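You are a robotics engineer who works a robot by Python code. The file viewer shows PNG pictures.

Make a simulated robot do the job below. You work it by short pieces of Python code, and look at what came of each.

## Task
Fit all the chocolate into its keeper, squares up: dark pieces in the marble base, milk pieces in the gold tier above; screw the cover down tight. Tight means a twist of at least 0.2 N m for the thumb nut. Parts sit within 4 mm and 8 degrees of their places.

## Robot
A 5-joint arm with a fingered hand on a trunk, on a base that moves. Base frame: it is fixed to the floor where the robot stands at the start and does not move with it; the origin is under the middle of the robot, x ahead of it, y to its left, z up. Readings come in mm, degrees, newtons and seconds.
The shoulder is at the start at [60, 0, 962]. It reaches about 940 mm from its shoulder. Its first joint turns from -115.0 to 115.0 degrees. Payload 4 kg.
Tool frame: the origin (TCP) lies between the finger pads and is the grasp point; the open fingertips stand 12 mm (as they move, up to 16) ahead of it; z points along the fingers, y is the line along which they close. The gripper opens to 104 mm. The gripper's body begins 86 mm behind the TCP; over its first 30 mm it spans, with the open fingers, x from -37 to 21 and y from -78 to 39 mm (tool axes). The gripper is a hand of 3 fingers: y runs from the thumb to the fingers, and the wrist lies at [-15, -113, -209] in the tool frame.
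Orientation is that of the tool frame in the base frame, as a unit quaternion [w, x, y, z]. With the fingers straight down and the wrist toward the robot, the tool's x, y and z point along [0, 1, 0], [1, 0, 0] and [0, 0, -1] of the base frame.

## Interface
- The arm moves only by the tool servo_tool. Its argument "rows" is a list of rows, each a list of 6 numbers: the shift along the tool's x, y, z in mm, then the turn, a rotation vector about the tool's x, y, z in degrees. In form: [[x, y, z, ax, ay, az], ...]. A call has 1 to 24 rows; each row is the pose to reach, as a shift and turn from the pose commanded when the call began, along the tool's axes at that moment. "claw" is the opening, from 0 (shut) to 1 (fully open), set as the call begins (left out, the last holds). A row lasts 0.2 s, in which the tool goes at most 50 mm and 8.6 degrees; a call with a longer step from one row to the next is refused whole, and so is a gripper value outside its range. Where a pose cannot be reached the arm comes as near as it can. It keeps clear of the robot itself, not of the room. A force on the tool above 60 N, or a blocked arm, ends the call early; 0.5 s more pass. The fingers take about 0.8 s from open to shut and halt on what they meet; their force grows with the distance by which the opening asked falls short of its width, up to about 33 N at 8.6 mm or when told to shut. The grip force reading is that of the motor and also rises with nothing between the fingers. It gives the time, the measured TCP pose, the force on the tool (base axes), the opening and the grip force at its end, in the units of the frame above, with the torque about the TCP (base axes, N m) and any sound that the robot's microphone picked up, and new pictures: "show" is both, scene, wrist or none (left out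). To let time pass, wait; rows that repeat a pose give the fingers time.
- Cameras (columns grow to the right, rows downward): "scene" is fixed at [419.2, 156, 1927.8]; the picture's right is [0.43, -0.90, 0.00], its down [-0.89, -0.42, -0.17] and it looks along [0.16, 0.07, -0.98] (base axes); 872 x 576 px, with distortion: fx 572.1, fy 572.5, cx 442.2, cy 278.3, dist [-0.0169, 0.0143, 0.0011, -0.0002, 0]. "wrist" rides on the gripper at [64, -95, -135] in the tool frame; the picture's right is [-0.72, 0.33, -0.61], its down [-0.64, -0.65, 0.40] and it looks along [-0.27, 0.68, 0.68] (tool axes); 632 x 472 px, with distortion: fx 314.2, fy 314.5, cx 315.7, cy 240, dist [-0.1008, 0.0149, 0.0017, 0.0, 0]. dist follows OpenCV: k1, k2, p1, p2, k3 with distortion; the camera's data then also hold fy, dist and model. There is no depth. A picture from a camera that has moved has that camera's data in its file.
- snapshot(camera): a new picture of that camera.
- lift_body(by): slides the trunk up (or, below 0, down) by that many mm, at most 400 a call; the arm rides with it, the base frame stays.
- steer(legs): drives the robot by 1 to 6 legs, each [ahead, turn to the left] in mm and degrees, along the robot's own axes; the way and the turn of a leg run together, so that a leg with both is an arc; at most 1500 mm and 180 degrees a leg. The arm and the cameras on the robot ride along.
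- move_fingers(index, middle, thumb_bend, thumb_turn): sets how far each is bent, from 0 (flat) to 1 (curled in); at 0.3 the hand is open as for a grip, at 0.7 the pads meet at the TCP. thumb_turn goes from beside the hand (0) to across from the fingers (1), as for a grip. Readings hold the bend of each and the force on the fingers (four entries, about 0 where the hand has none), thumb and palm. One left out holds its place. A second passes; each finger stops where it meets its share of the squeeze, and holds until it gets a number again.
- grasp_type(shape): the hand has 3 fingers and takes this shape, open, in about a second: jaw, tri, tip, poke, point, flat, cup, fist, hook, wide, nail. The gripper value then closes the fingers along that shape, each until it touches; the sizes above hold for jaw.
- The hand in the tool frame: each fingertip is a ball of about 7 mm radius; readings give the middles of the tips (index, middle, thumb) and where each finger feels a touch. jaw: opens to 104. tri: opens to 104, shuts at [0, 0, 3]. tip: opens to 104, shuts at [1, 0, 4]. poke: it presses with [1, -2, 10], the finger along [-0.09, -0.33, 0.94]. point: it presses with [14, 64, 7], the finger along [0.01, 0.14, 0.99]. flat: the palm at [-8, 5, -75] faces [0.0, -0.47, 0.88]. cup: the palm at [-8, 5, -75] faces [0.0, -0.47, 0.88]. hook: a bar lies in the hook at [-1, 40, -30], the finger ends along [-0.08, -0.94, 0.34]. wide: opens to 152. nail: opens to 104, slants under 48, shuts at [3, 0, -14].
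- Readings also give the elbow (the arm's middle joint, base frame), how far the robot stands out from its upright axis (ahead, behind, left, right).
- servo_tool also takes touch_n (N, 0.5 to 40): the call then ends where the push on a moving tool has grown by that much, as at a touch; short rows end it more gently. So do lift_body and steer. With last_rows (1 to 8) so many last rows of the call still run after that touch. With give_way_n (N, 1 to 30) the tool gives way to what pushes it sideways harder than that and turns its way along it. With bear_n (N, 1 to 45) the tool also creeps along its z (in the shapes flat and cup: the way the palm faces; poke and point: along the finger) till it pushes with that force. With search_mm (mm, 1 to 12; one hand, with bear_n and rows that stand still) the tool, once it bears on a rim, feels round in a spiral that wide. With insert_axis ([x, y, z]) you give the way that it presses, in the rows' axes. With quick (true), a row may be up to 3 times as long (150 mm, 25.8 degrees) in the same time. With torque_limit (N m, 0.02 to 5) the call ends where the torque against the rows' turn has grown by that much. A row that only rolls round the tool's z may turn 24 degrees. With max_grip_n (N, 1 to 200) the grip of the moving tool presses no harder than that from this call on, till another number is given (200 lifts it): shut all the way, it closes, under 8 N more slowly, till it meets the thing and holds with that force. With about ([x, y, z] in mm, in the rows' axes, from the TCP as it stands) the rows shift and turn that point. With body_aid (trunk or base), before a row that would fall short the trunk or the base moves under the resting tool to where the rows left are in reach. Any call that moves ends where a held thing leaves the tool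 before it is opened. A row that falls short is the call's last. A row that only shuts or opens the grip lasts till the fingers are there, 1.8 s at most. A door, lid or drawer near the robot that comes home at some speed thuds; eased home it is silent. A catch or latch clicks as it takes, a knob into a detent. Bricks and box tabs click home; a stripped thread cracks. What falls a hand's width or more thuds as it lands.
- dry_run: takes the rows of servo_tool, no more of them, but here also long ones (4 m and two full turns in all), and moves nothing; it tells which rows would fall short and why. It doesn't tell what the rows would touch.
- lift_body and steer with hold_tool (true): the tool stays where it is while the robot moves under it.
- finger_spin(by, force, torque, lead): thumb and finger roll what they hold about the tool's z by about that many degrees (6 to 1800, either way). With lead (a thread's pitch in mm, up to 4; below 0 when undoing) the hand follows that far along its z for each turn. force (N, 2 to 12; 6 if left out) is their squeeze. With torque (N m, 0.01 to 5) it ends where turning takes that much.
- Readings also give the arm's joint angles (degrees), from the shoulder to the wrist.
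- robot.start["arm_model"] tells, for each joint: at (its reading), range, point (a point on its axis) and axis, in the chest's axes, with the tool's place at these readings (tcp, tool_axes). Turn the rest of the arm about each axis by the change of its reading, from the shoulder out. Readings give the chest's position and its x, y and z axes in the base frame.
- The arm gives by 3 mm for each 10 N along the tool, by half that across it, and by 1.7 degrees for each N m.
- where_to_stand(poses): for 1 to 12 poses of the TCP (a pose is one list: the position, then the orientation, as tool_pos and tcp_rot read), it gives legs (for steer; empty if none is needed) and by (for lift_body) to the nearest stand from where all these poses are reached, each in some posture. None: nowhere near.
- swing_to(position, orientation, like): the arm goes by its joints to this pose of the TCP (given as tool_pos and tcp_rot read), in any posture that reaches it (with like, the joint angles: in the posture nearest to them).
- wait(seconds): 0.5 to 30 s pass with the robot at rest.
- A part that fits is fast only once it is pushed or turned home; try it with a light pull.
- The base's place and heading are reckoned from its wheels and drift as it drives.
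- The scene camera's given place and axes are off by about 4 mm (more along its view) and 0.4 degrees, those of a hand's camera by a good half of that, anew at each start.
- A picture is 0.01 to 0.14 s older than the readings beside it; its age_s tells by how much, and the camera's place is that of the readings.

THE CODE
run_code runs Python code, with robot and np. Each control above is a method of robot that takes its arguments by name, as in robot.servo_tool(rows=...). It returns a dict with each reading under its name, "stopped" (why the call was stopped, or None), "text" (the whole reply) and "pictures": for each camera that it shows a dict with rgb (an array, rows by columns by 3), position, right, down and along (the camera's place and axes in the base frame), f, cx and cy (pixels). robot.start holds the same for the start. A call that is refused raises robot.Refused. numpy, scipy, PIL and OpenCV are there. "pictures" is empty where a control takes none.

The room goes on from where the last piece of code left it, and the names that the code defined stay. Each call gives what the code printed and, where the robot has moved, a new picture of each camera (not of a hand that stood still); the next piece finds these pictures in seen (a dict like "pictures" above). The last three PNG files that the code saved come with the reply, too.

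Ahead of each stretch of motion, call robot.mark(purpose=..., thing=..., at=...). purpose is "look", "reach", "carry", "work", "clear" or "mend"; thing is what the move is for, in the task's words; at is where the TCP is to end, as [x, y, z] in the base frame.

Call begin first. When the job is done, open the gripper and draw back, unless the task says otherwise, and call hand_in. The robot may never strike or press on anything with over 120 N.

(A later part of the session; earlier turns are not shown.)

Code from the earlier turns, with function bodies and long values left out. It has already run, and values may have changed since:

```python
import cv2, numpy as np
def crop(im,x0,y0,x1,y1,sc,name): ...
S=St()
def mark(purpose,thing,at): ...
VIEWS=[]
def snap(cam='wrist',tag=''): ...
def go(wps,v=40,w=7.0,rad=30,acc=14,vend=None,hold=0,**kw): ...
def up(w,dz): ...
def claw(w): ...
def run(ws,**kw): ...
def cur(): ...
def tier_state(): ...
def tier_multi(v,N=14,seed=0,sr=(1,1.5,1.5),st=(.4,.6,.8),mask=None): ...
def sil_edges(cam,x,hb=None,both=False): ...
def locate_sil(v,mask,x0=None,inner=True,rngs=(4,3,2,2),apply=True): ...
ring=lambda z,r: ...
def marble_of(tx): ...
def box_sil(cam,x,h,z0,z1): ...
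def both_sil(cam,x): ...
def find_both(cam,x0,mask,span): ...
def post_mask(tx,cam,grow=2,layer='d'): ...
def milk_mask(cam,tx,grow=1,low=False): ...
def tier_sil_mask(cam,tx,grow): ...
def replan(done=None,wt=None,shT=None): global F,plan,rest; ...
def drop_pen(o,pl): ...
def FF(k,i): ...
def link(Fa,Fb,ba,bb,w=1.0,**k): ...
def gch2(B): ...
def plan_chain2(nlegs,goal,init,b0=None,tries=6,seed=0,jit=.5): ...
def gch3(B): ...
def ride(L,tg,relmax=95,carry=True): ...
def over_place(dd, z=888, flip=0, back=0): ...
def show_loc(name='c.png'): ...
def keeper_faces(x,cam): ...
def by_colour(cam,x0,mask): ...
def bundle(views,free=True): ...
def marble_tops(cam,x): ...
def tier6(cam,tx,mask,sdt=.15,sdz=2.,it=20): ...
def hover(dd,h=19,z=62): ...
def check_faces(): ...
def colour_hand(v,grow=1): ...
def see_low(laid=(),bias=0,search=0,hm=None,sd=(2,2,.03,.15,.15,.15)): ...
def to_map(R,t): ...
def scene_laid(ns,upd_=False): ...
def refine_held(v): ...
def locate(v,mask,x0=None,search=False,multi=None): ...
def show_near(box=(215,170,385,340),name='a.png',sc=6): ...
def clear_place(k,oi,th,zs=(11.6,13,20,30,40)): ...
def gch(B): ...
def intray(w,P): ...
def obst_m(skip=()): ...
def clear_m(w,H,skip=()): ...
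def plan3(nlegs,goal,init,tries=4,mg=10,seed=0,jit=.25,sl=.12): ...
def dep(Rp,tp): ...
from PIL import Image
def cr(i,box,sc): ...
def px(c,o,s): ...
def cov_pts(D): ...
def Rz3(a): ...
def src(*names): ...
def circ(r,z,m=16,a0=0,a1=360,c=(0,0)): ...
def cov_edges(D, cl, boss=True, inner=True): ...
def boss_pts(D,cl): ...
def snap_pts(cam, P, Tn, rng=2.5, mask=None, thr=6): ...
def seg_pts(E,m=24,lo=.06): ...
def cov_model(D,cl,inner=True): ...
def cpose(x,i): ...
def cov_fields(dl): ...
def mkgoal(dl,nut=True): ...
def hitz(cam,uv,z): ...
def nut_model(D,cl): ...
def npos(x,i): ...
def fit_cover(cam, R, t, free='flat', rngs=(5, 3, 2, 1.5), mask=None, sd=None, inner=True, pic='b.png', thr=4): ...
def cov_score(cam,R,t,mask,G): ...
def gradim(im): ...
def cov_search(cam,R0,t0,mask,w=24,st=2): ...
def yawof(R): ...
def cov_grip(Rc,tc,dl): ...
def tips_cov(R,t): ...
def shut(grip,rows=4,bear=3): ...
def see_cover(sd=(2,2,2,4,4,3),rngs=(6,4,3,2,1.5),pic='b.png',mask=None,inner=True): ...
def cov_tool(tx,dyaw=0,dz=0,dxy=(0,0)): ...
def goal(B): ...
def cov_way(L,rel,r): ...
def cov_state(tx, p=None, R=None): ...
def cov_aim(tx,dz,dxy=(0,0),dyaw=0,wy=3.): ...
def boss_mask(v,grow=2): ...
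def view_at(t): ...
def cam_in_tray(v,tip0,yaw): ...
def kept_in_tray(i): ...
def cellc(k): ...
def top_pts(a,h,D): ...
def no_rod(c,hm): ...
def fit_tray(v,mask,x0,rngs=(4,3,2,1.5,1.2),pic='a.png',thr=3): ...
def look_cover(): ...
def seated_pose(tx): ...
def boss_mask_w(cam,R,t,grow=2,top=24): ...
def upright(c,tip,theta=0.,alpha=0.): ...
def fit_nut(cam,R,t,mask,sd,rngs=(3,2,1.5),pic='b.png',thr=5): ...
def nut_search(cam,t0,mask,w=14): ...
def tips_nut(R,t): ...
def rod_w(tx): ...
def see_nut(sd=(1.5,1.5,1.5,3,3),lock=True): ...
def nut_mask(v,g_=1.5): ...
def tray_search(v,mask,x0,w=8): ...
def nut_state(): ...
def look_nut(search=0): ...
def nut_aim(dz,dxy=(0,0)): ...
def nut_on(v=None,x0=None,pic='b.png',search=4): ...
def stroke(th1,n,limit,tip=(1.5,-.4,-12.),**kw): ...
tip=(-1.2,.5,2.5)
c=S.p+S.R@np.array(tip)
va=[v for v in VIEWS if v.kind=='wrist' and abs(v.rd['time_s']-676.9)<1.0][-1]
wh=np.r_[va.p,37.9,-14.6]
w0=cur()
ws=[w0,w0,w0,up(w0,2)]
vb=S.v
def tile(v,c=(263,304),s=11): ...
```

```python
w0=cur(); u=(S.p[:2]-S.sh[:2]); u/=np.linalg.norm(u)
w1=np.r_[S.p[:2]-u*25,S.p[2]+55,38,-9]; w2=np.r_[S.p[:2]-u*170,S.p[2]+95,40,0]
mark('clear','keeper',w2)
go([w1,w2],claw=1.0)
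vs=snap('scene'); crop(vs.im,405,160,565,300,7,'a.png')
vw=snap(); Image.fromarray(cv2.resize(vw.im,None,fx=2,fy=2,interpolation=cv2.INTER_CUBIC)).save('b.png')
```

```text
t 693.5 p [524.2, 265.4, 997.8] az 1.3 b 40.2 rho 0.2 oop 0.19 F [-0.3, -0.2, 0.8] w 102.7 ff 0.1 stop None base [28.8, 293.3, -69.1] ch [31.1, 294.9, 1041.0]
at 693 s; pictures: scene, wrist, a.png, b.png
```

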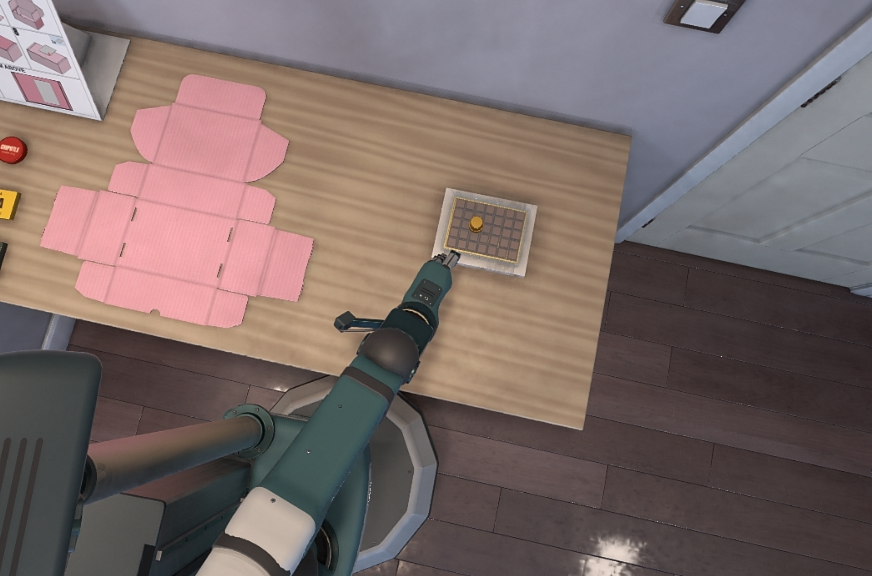

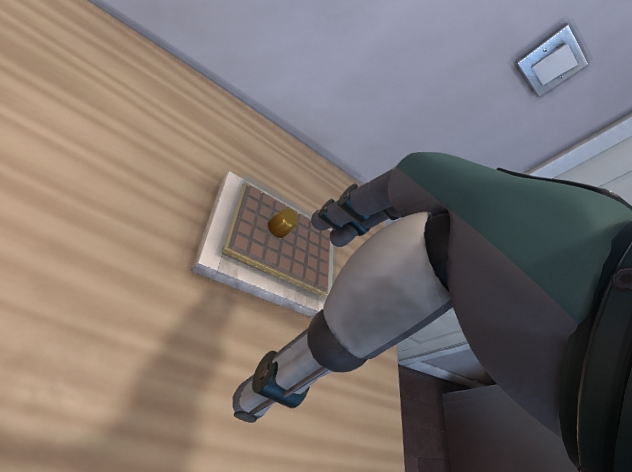

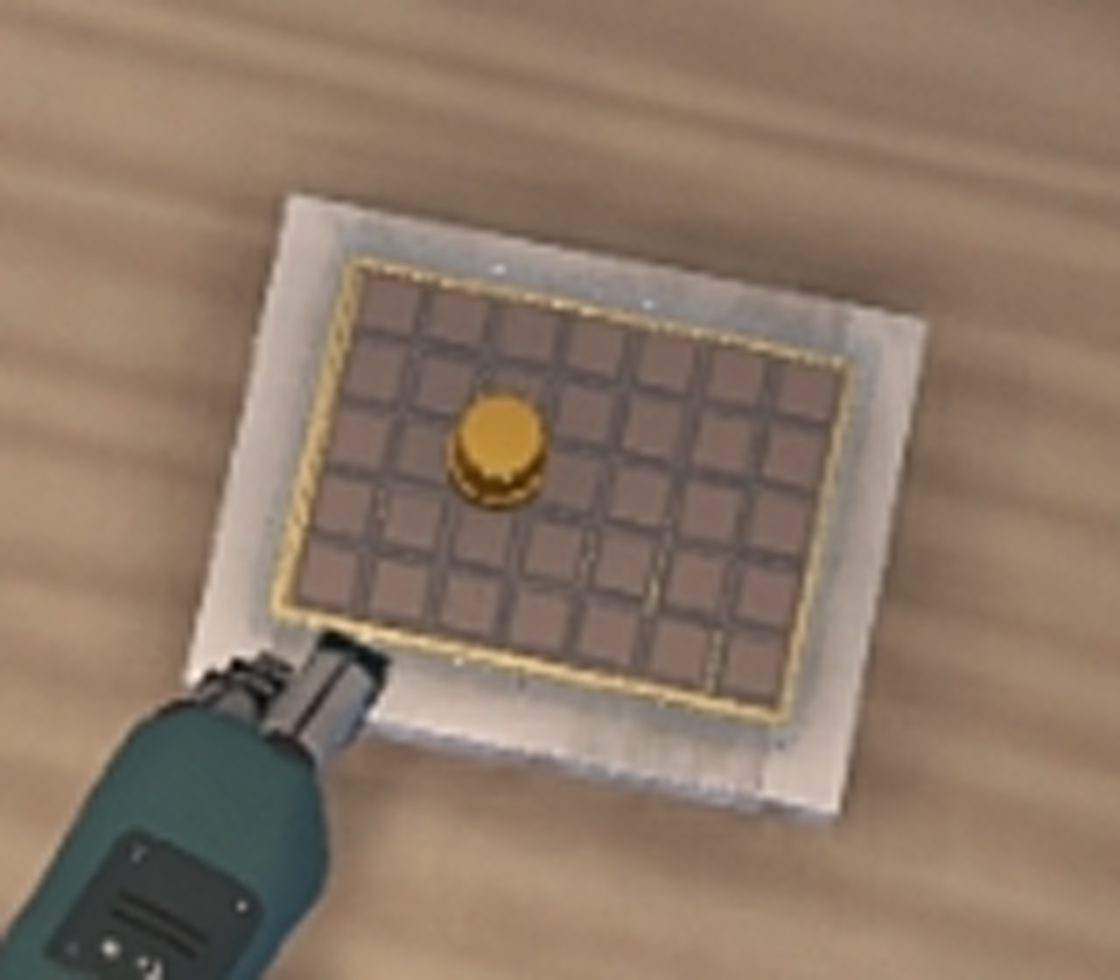

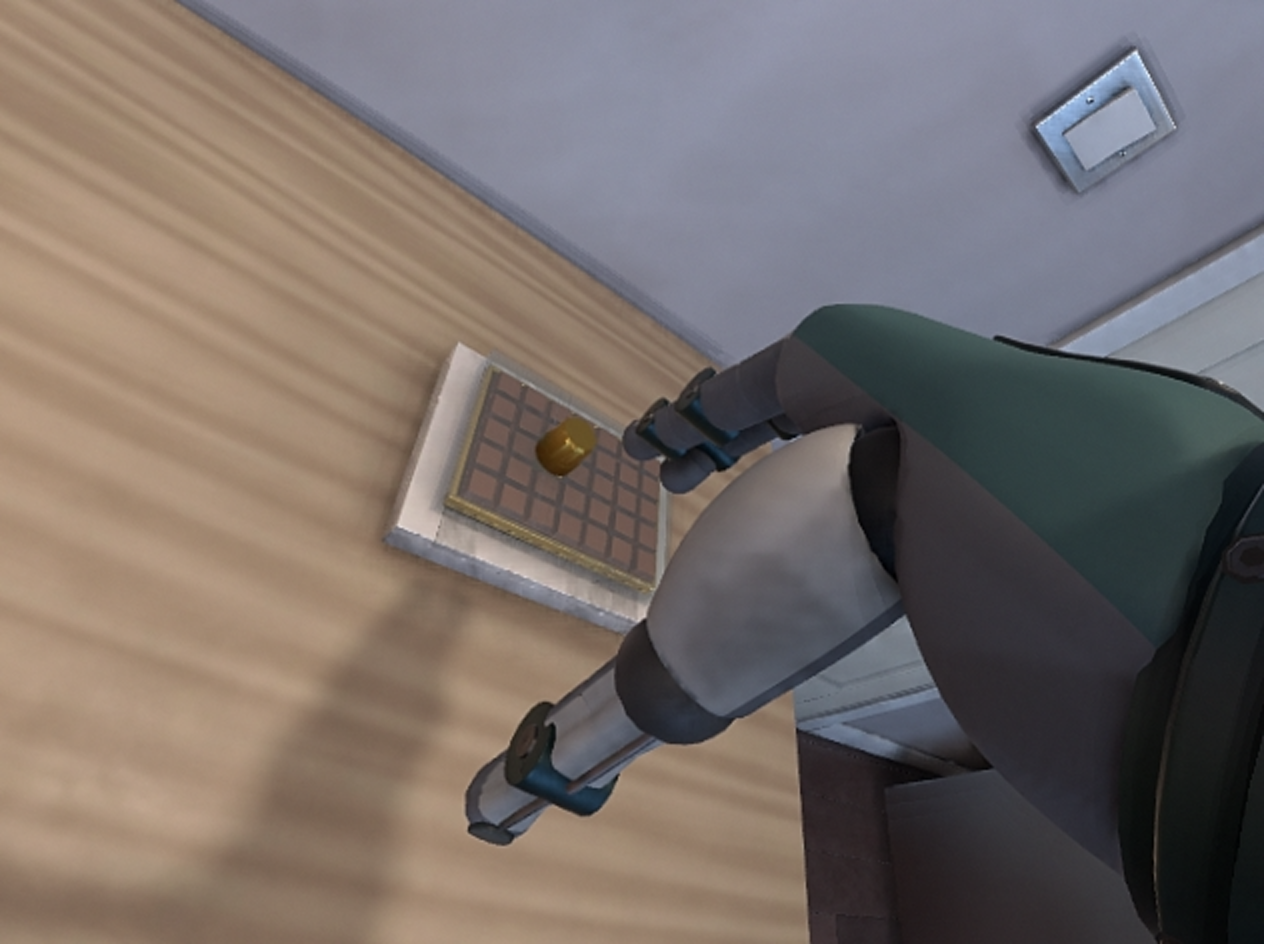

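```python
im0=robot.start['pictures']['scene']['rgb']
Image.fromarray(np.vstack([im0[:450],vs.im[:450]])).save('a.png')
a=cv2.resize(np.ascontiguousarray(im0[170:295,415:555]),None,fx=5,fy=5,interpolation=cv2.INTER_CUBIC); b=cv2.resize(np.ascontiguousarray(vs.im[170:295,415:555]),None,fx=5,fy=5,interpolation=cv2.INTER_CUBIC)
Image.fromarray(np.hstack([a,b])).save('b.png')
t=vb.im[170:472,40:340].astype(float); t=np.clip((t-70)/110*255,0,255).astype(np.uint8); Image.fromarray(cv2.resize(t,None,fx=4,fy=4,interpolation=cv2.INTER_CUBIC)).save('c.png')
src('seated_pose','fit_cover')
```

```text
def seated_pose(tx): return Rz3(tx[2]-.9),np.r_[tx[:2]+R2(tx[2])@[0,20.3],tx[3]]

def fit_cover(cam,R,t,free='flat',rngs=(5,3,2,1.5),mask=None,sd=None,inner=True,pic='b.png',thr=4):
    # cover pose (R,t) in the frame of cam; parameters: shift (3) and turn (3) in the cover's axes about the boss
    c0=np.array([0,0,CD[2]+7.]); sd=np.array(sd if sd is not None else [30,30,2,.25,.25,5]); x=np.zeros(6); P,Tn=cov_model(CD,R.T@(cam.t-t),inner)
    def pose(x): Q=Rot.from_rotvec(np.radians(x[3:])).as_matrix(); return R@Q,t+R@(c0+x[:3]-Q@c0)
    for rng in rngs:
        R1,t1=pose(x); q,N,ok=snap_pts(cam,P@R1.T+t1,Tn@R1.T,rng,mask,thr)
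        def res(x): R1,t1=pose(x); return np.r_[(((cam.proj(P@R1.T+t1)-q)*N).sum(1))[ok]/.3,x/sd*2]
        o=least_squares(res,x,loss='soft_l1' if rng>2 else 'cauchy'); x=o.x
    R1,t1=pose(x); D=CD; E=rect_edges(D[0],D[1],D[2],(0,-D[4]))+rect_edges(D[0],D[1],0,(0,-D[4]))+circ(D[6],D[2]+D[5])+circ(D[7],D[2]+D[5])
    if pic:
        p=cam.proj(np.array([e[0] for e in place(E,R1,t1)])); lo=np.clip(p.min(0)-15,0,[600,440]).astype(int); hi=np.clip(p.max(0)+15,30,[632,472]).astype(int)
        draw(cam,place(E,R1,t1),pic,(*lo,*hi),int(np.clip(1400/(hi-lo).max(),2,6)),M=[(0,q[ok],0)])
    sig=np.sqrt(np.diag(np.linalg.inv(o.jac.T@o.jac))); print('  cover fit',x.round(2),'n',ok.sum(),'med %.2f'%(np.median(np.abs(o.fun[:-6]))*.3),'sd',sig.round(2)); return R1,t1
at 693 s; pictures: a.png, b.png, c.png
```

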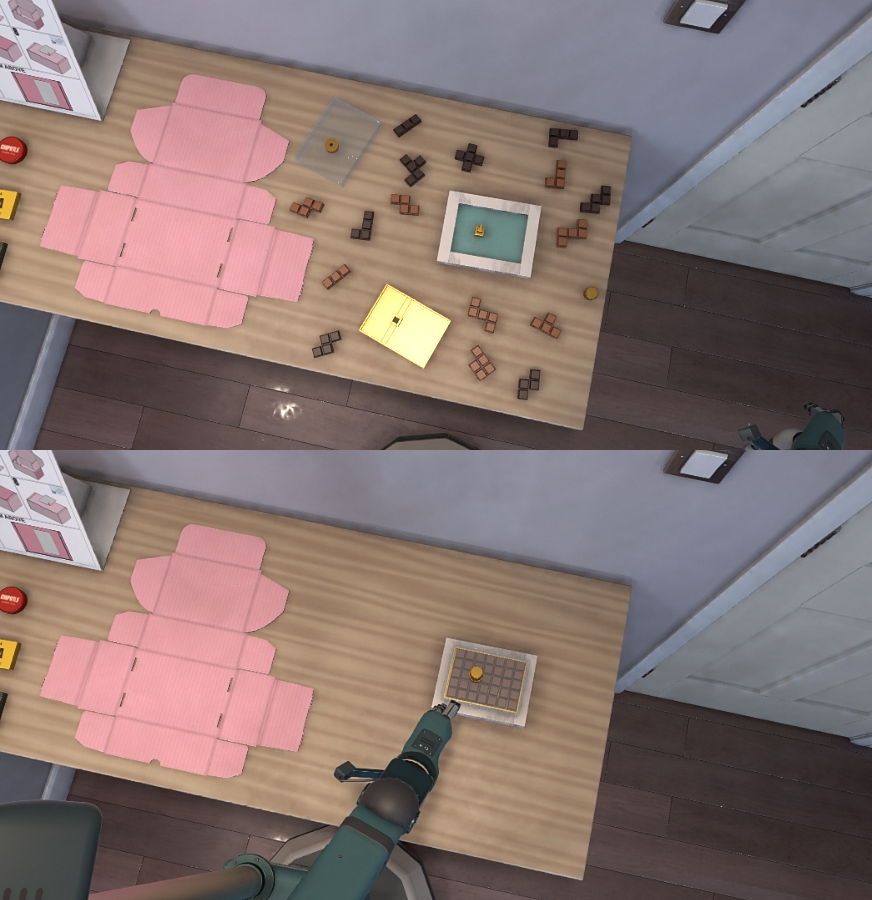

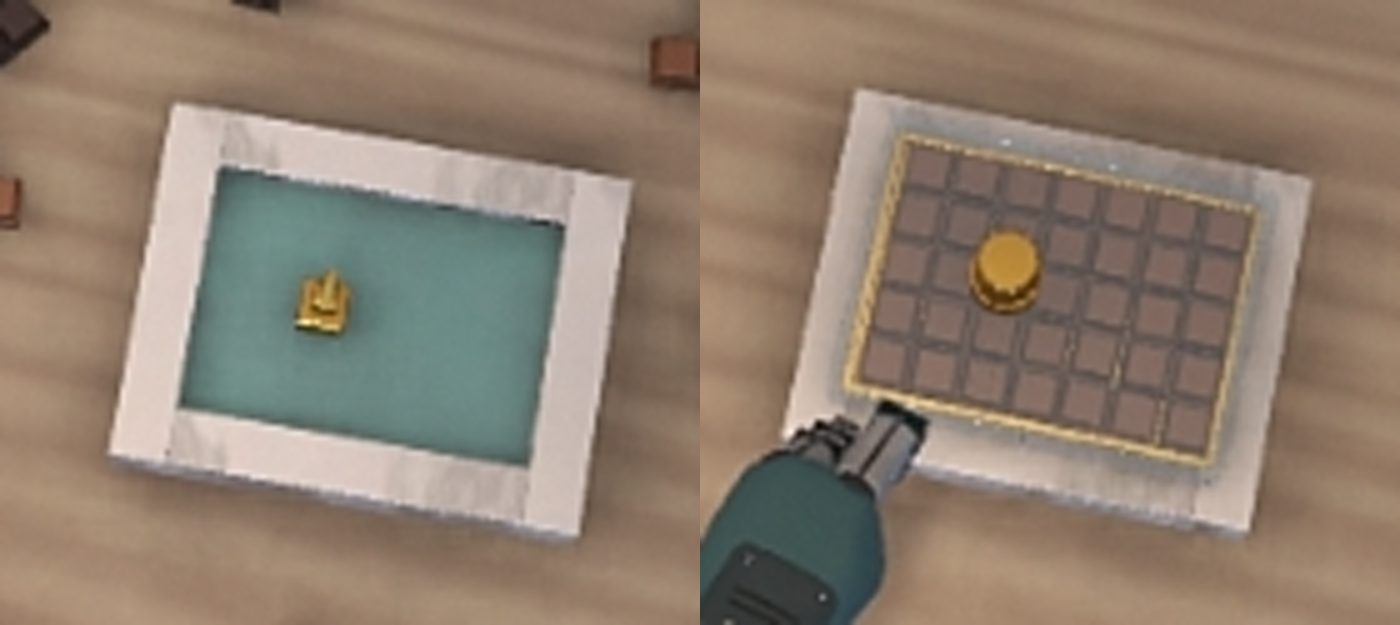

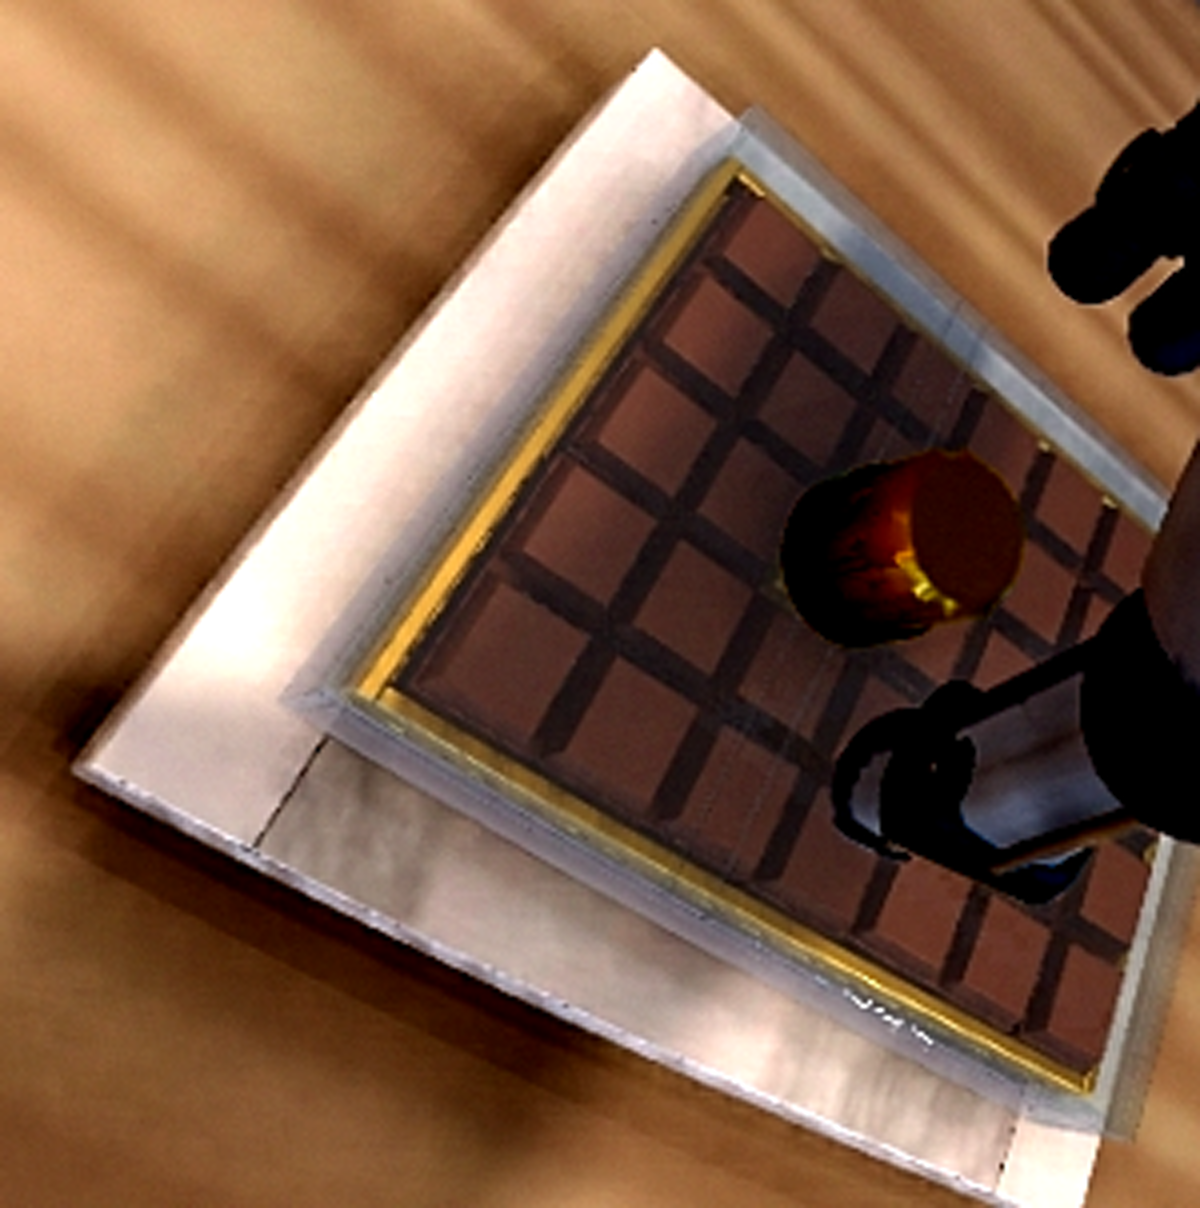

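Request:
hand_in()

```text
Handed in.
```

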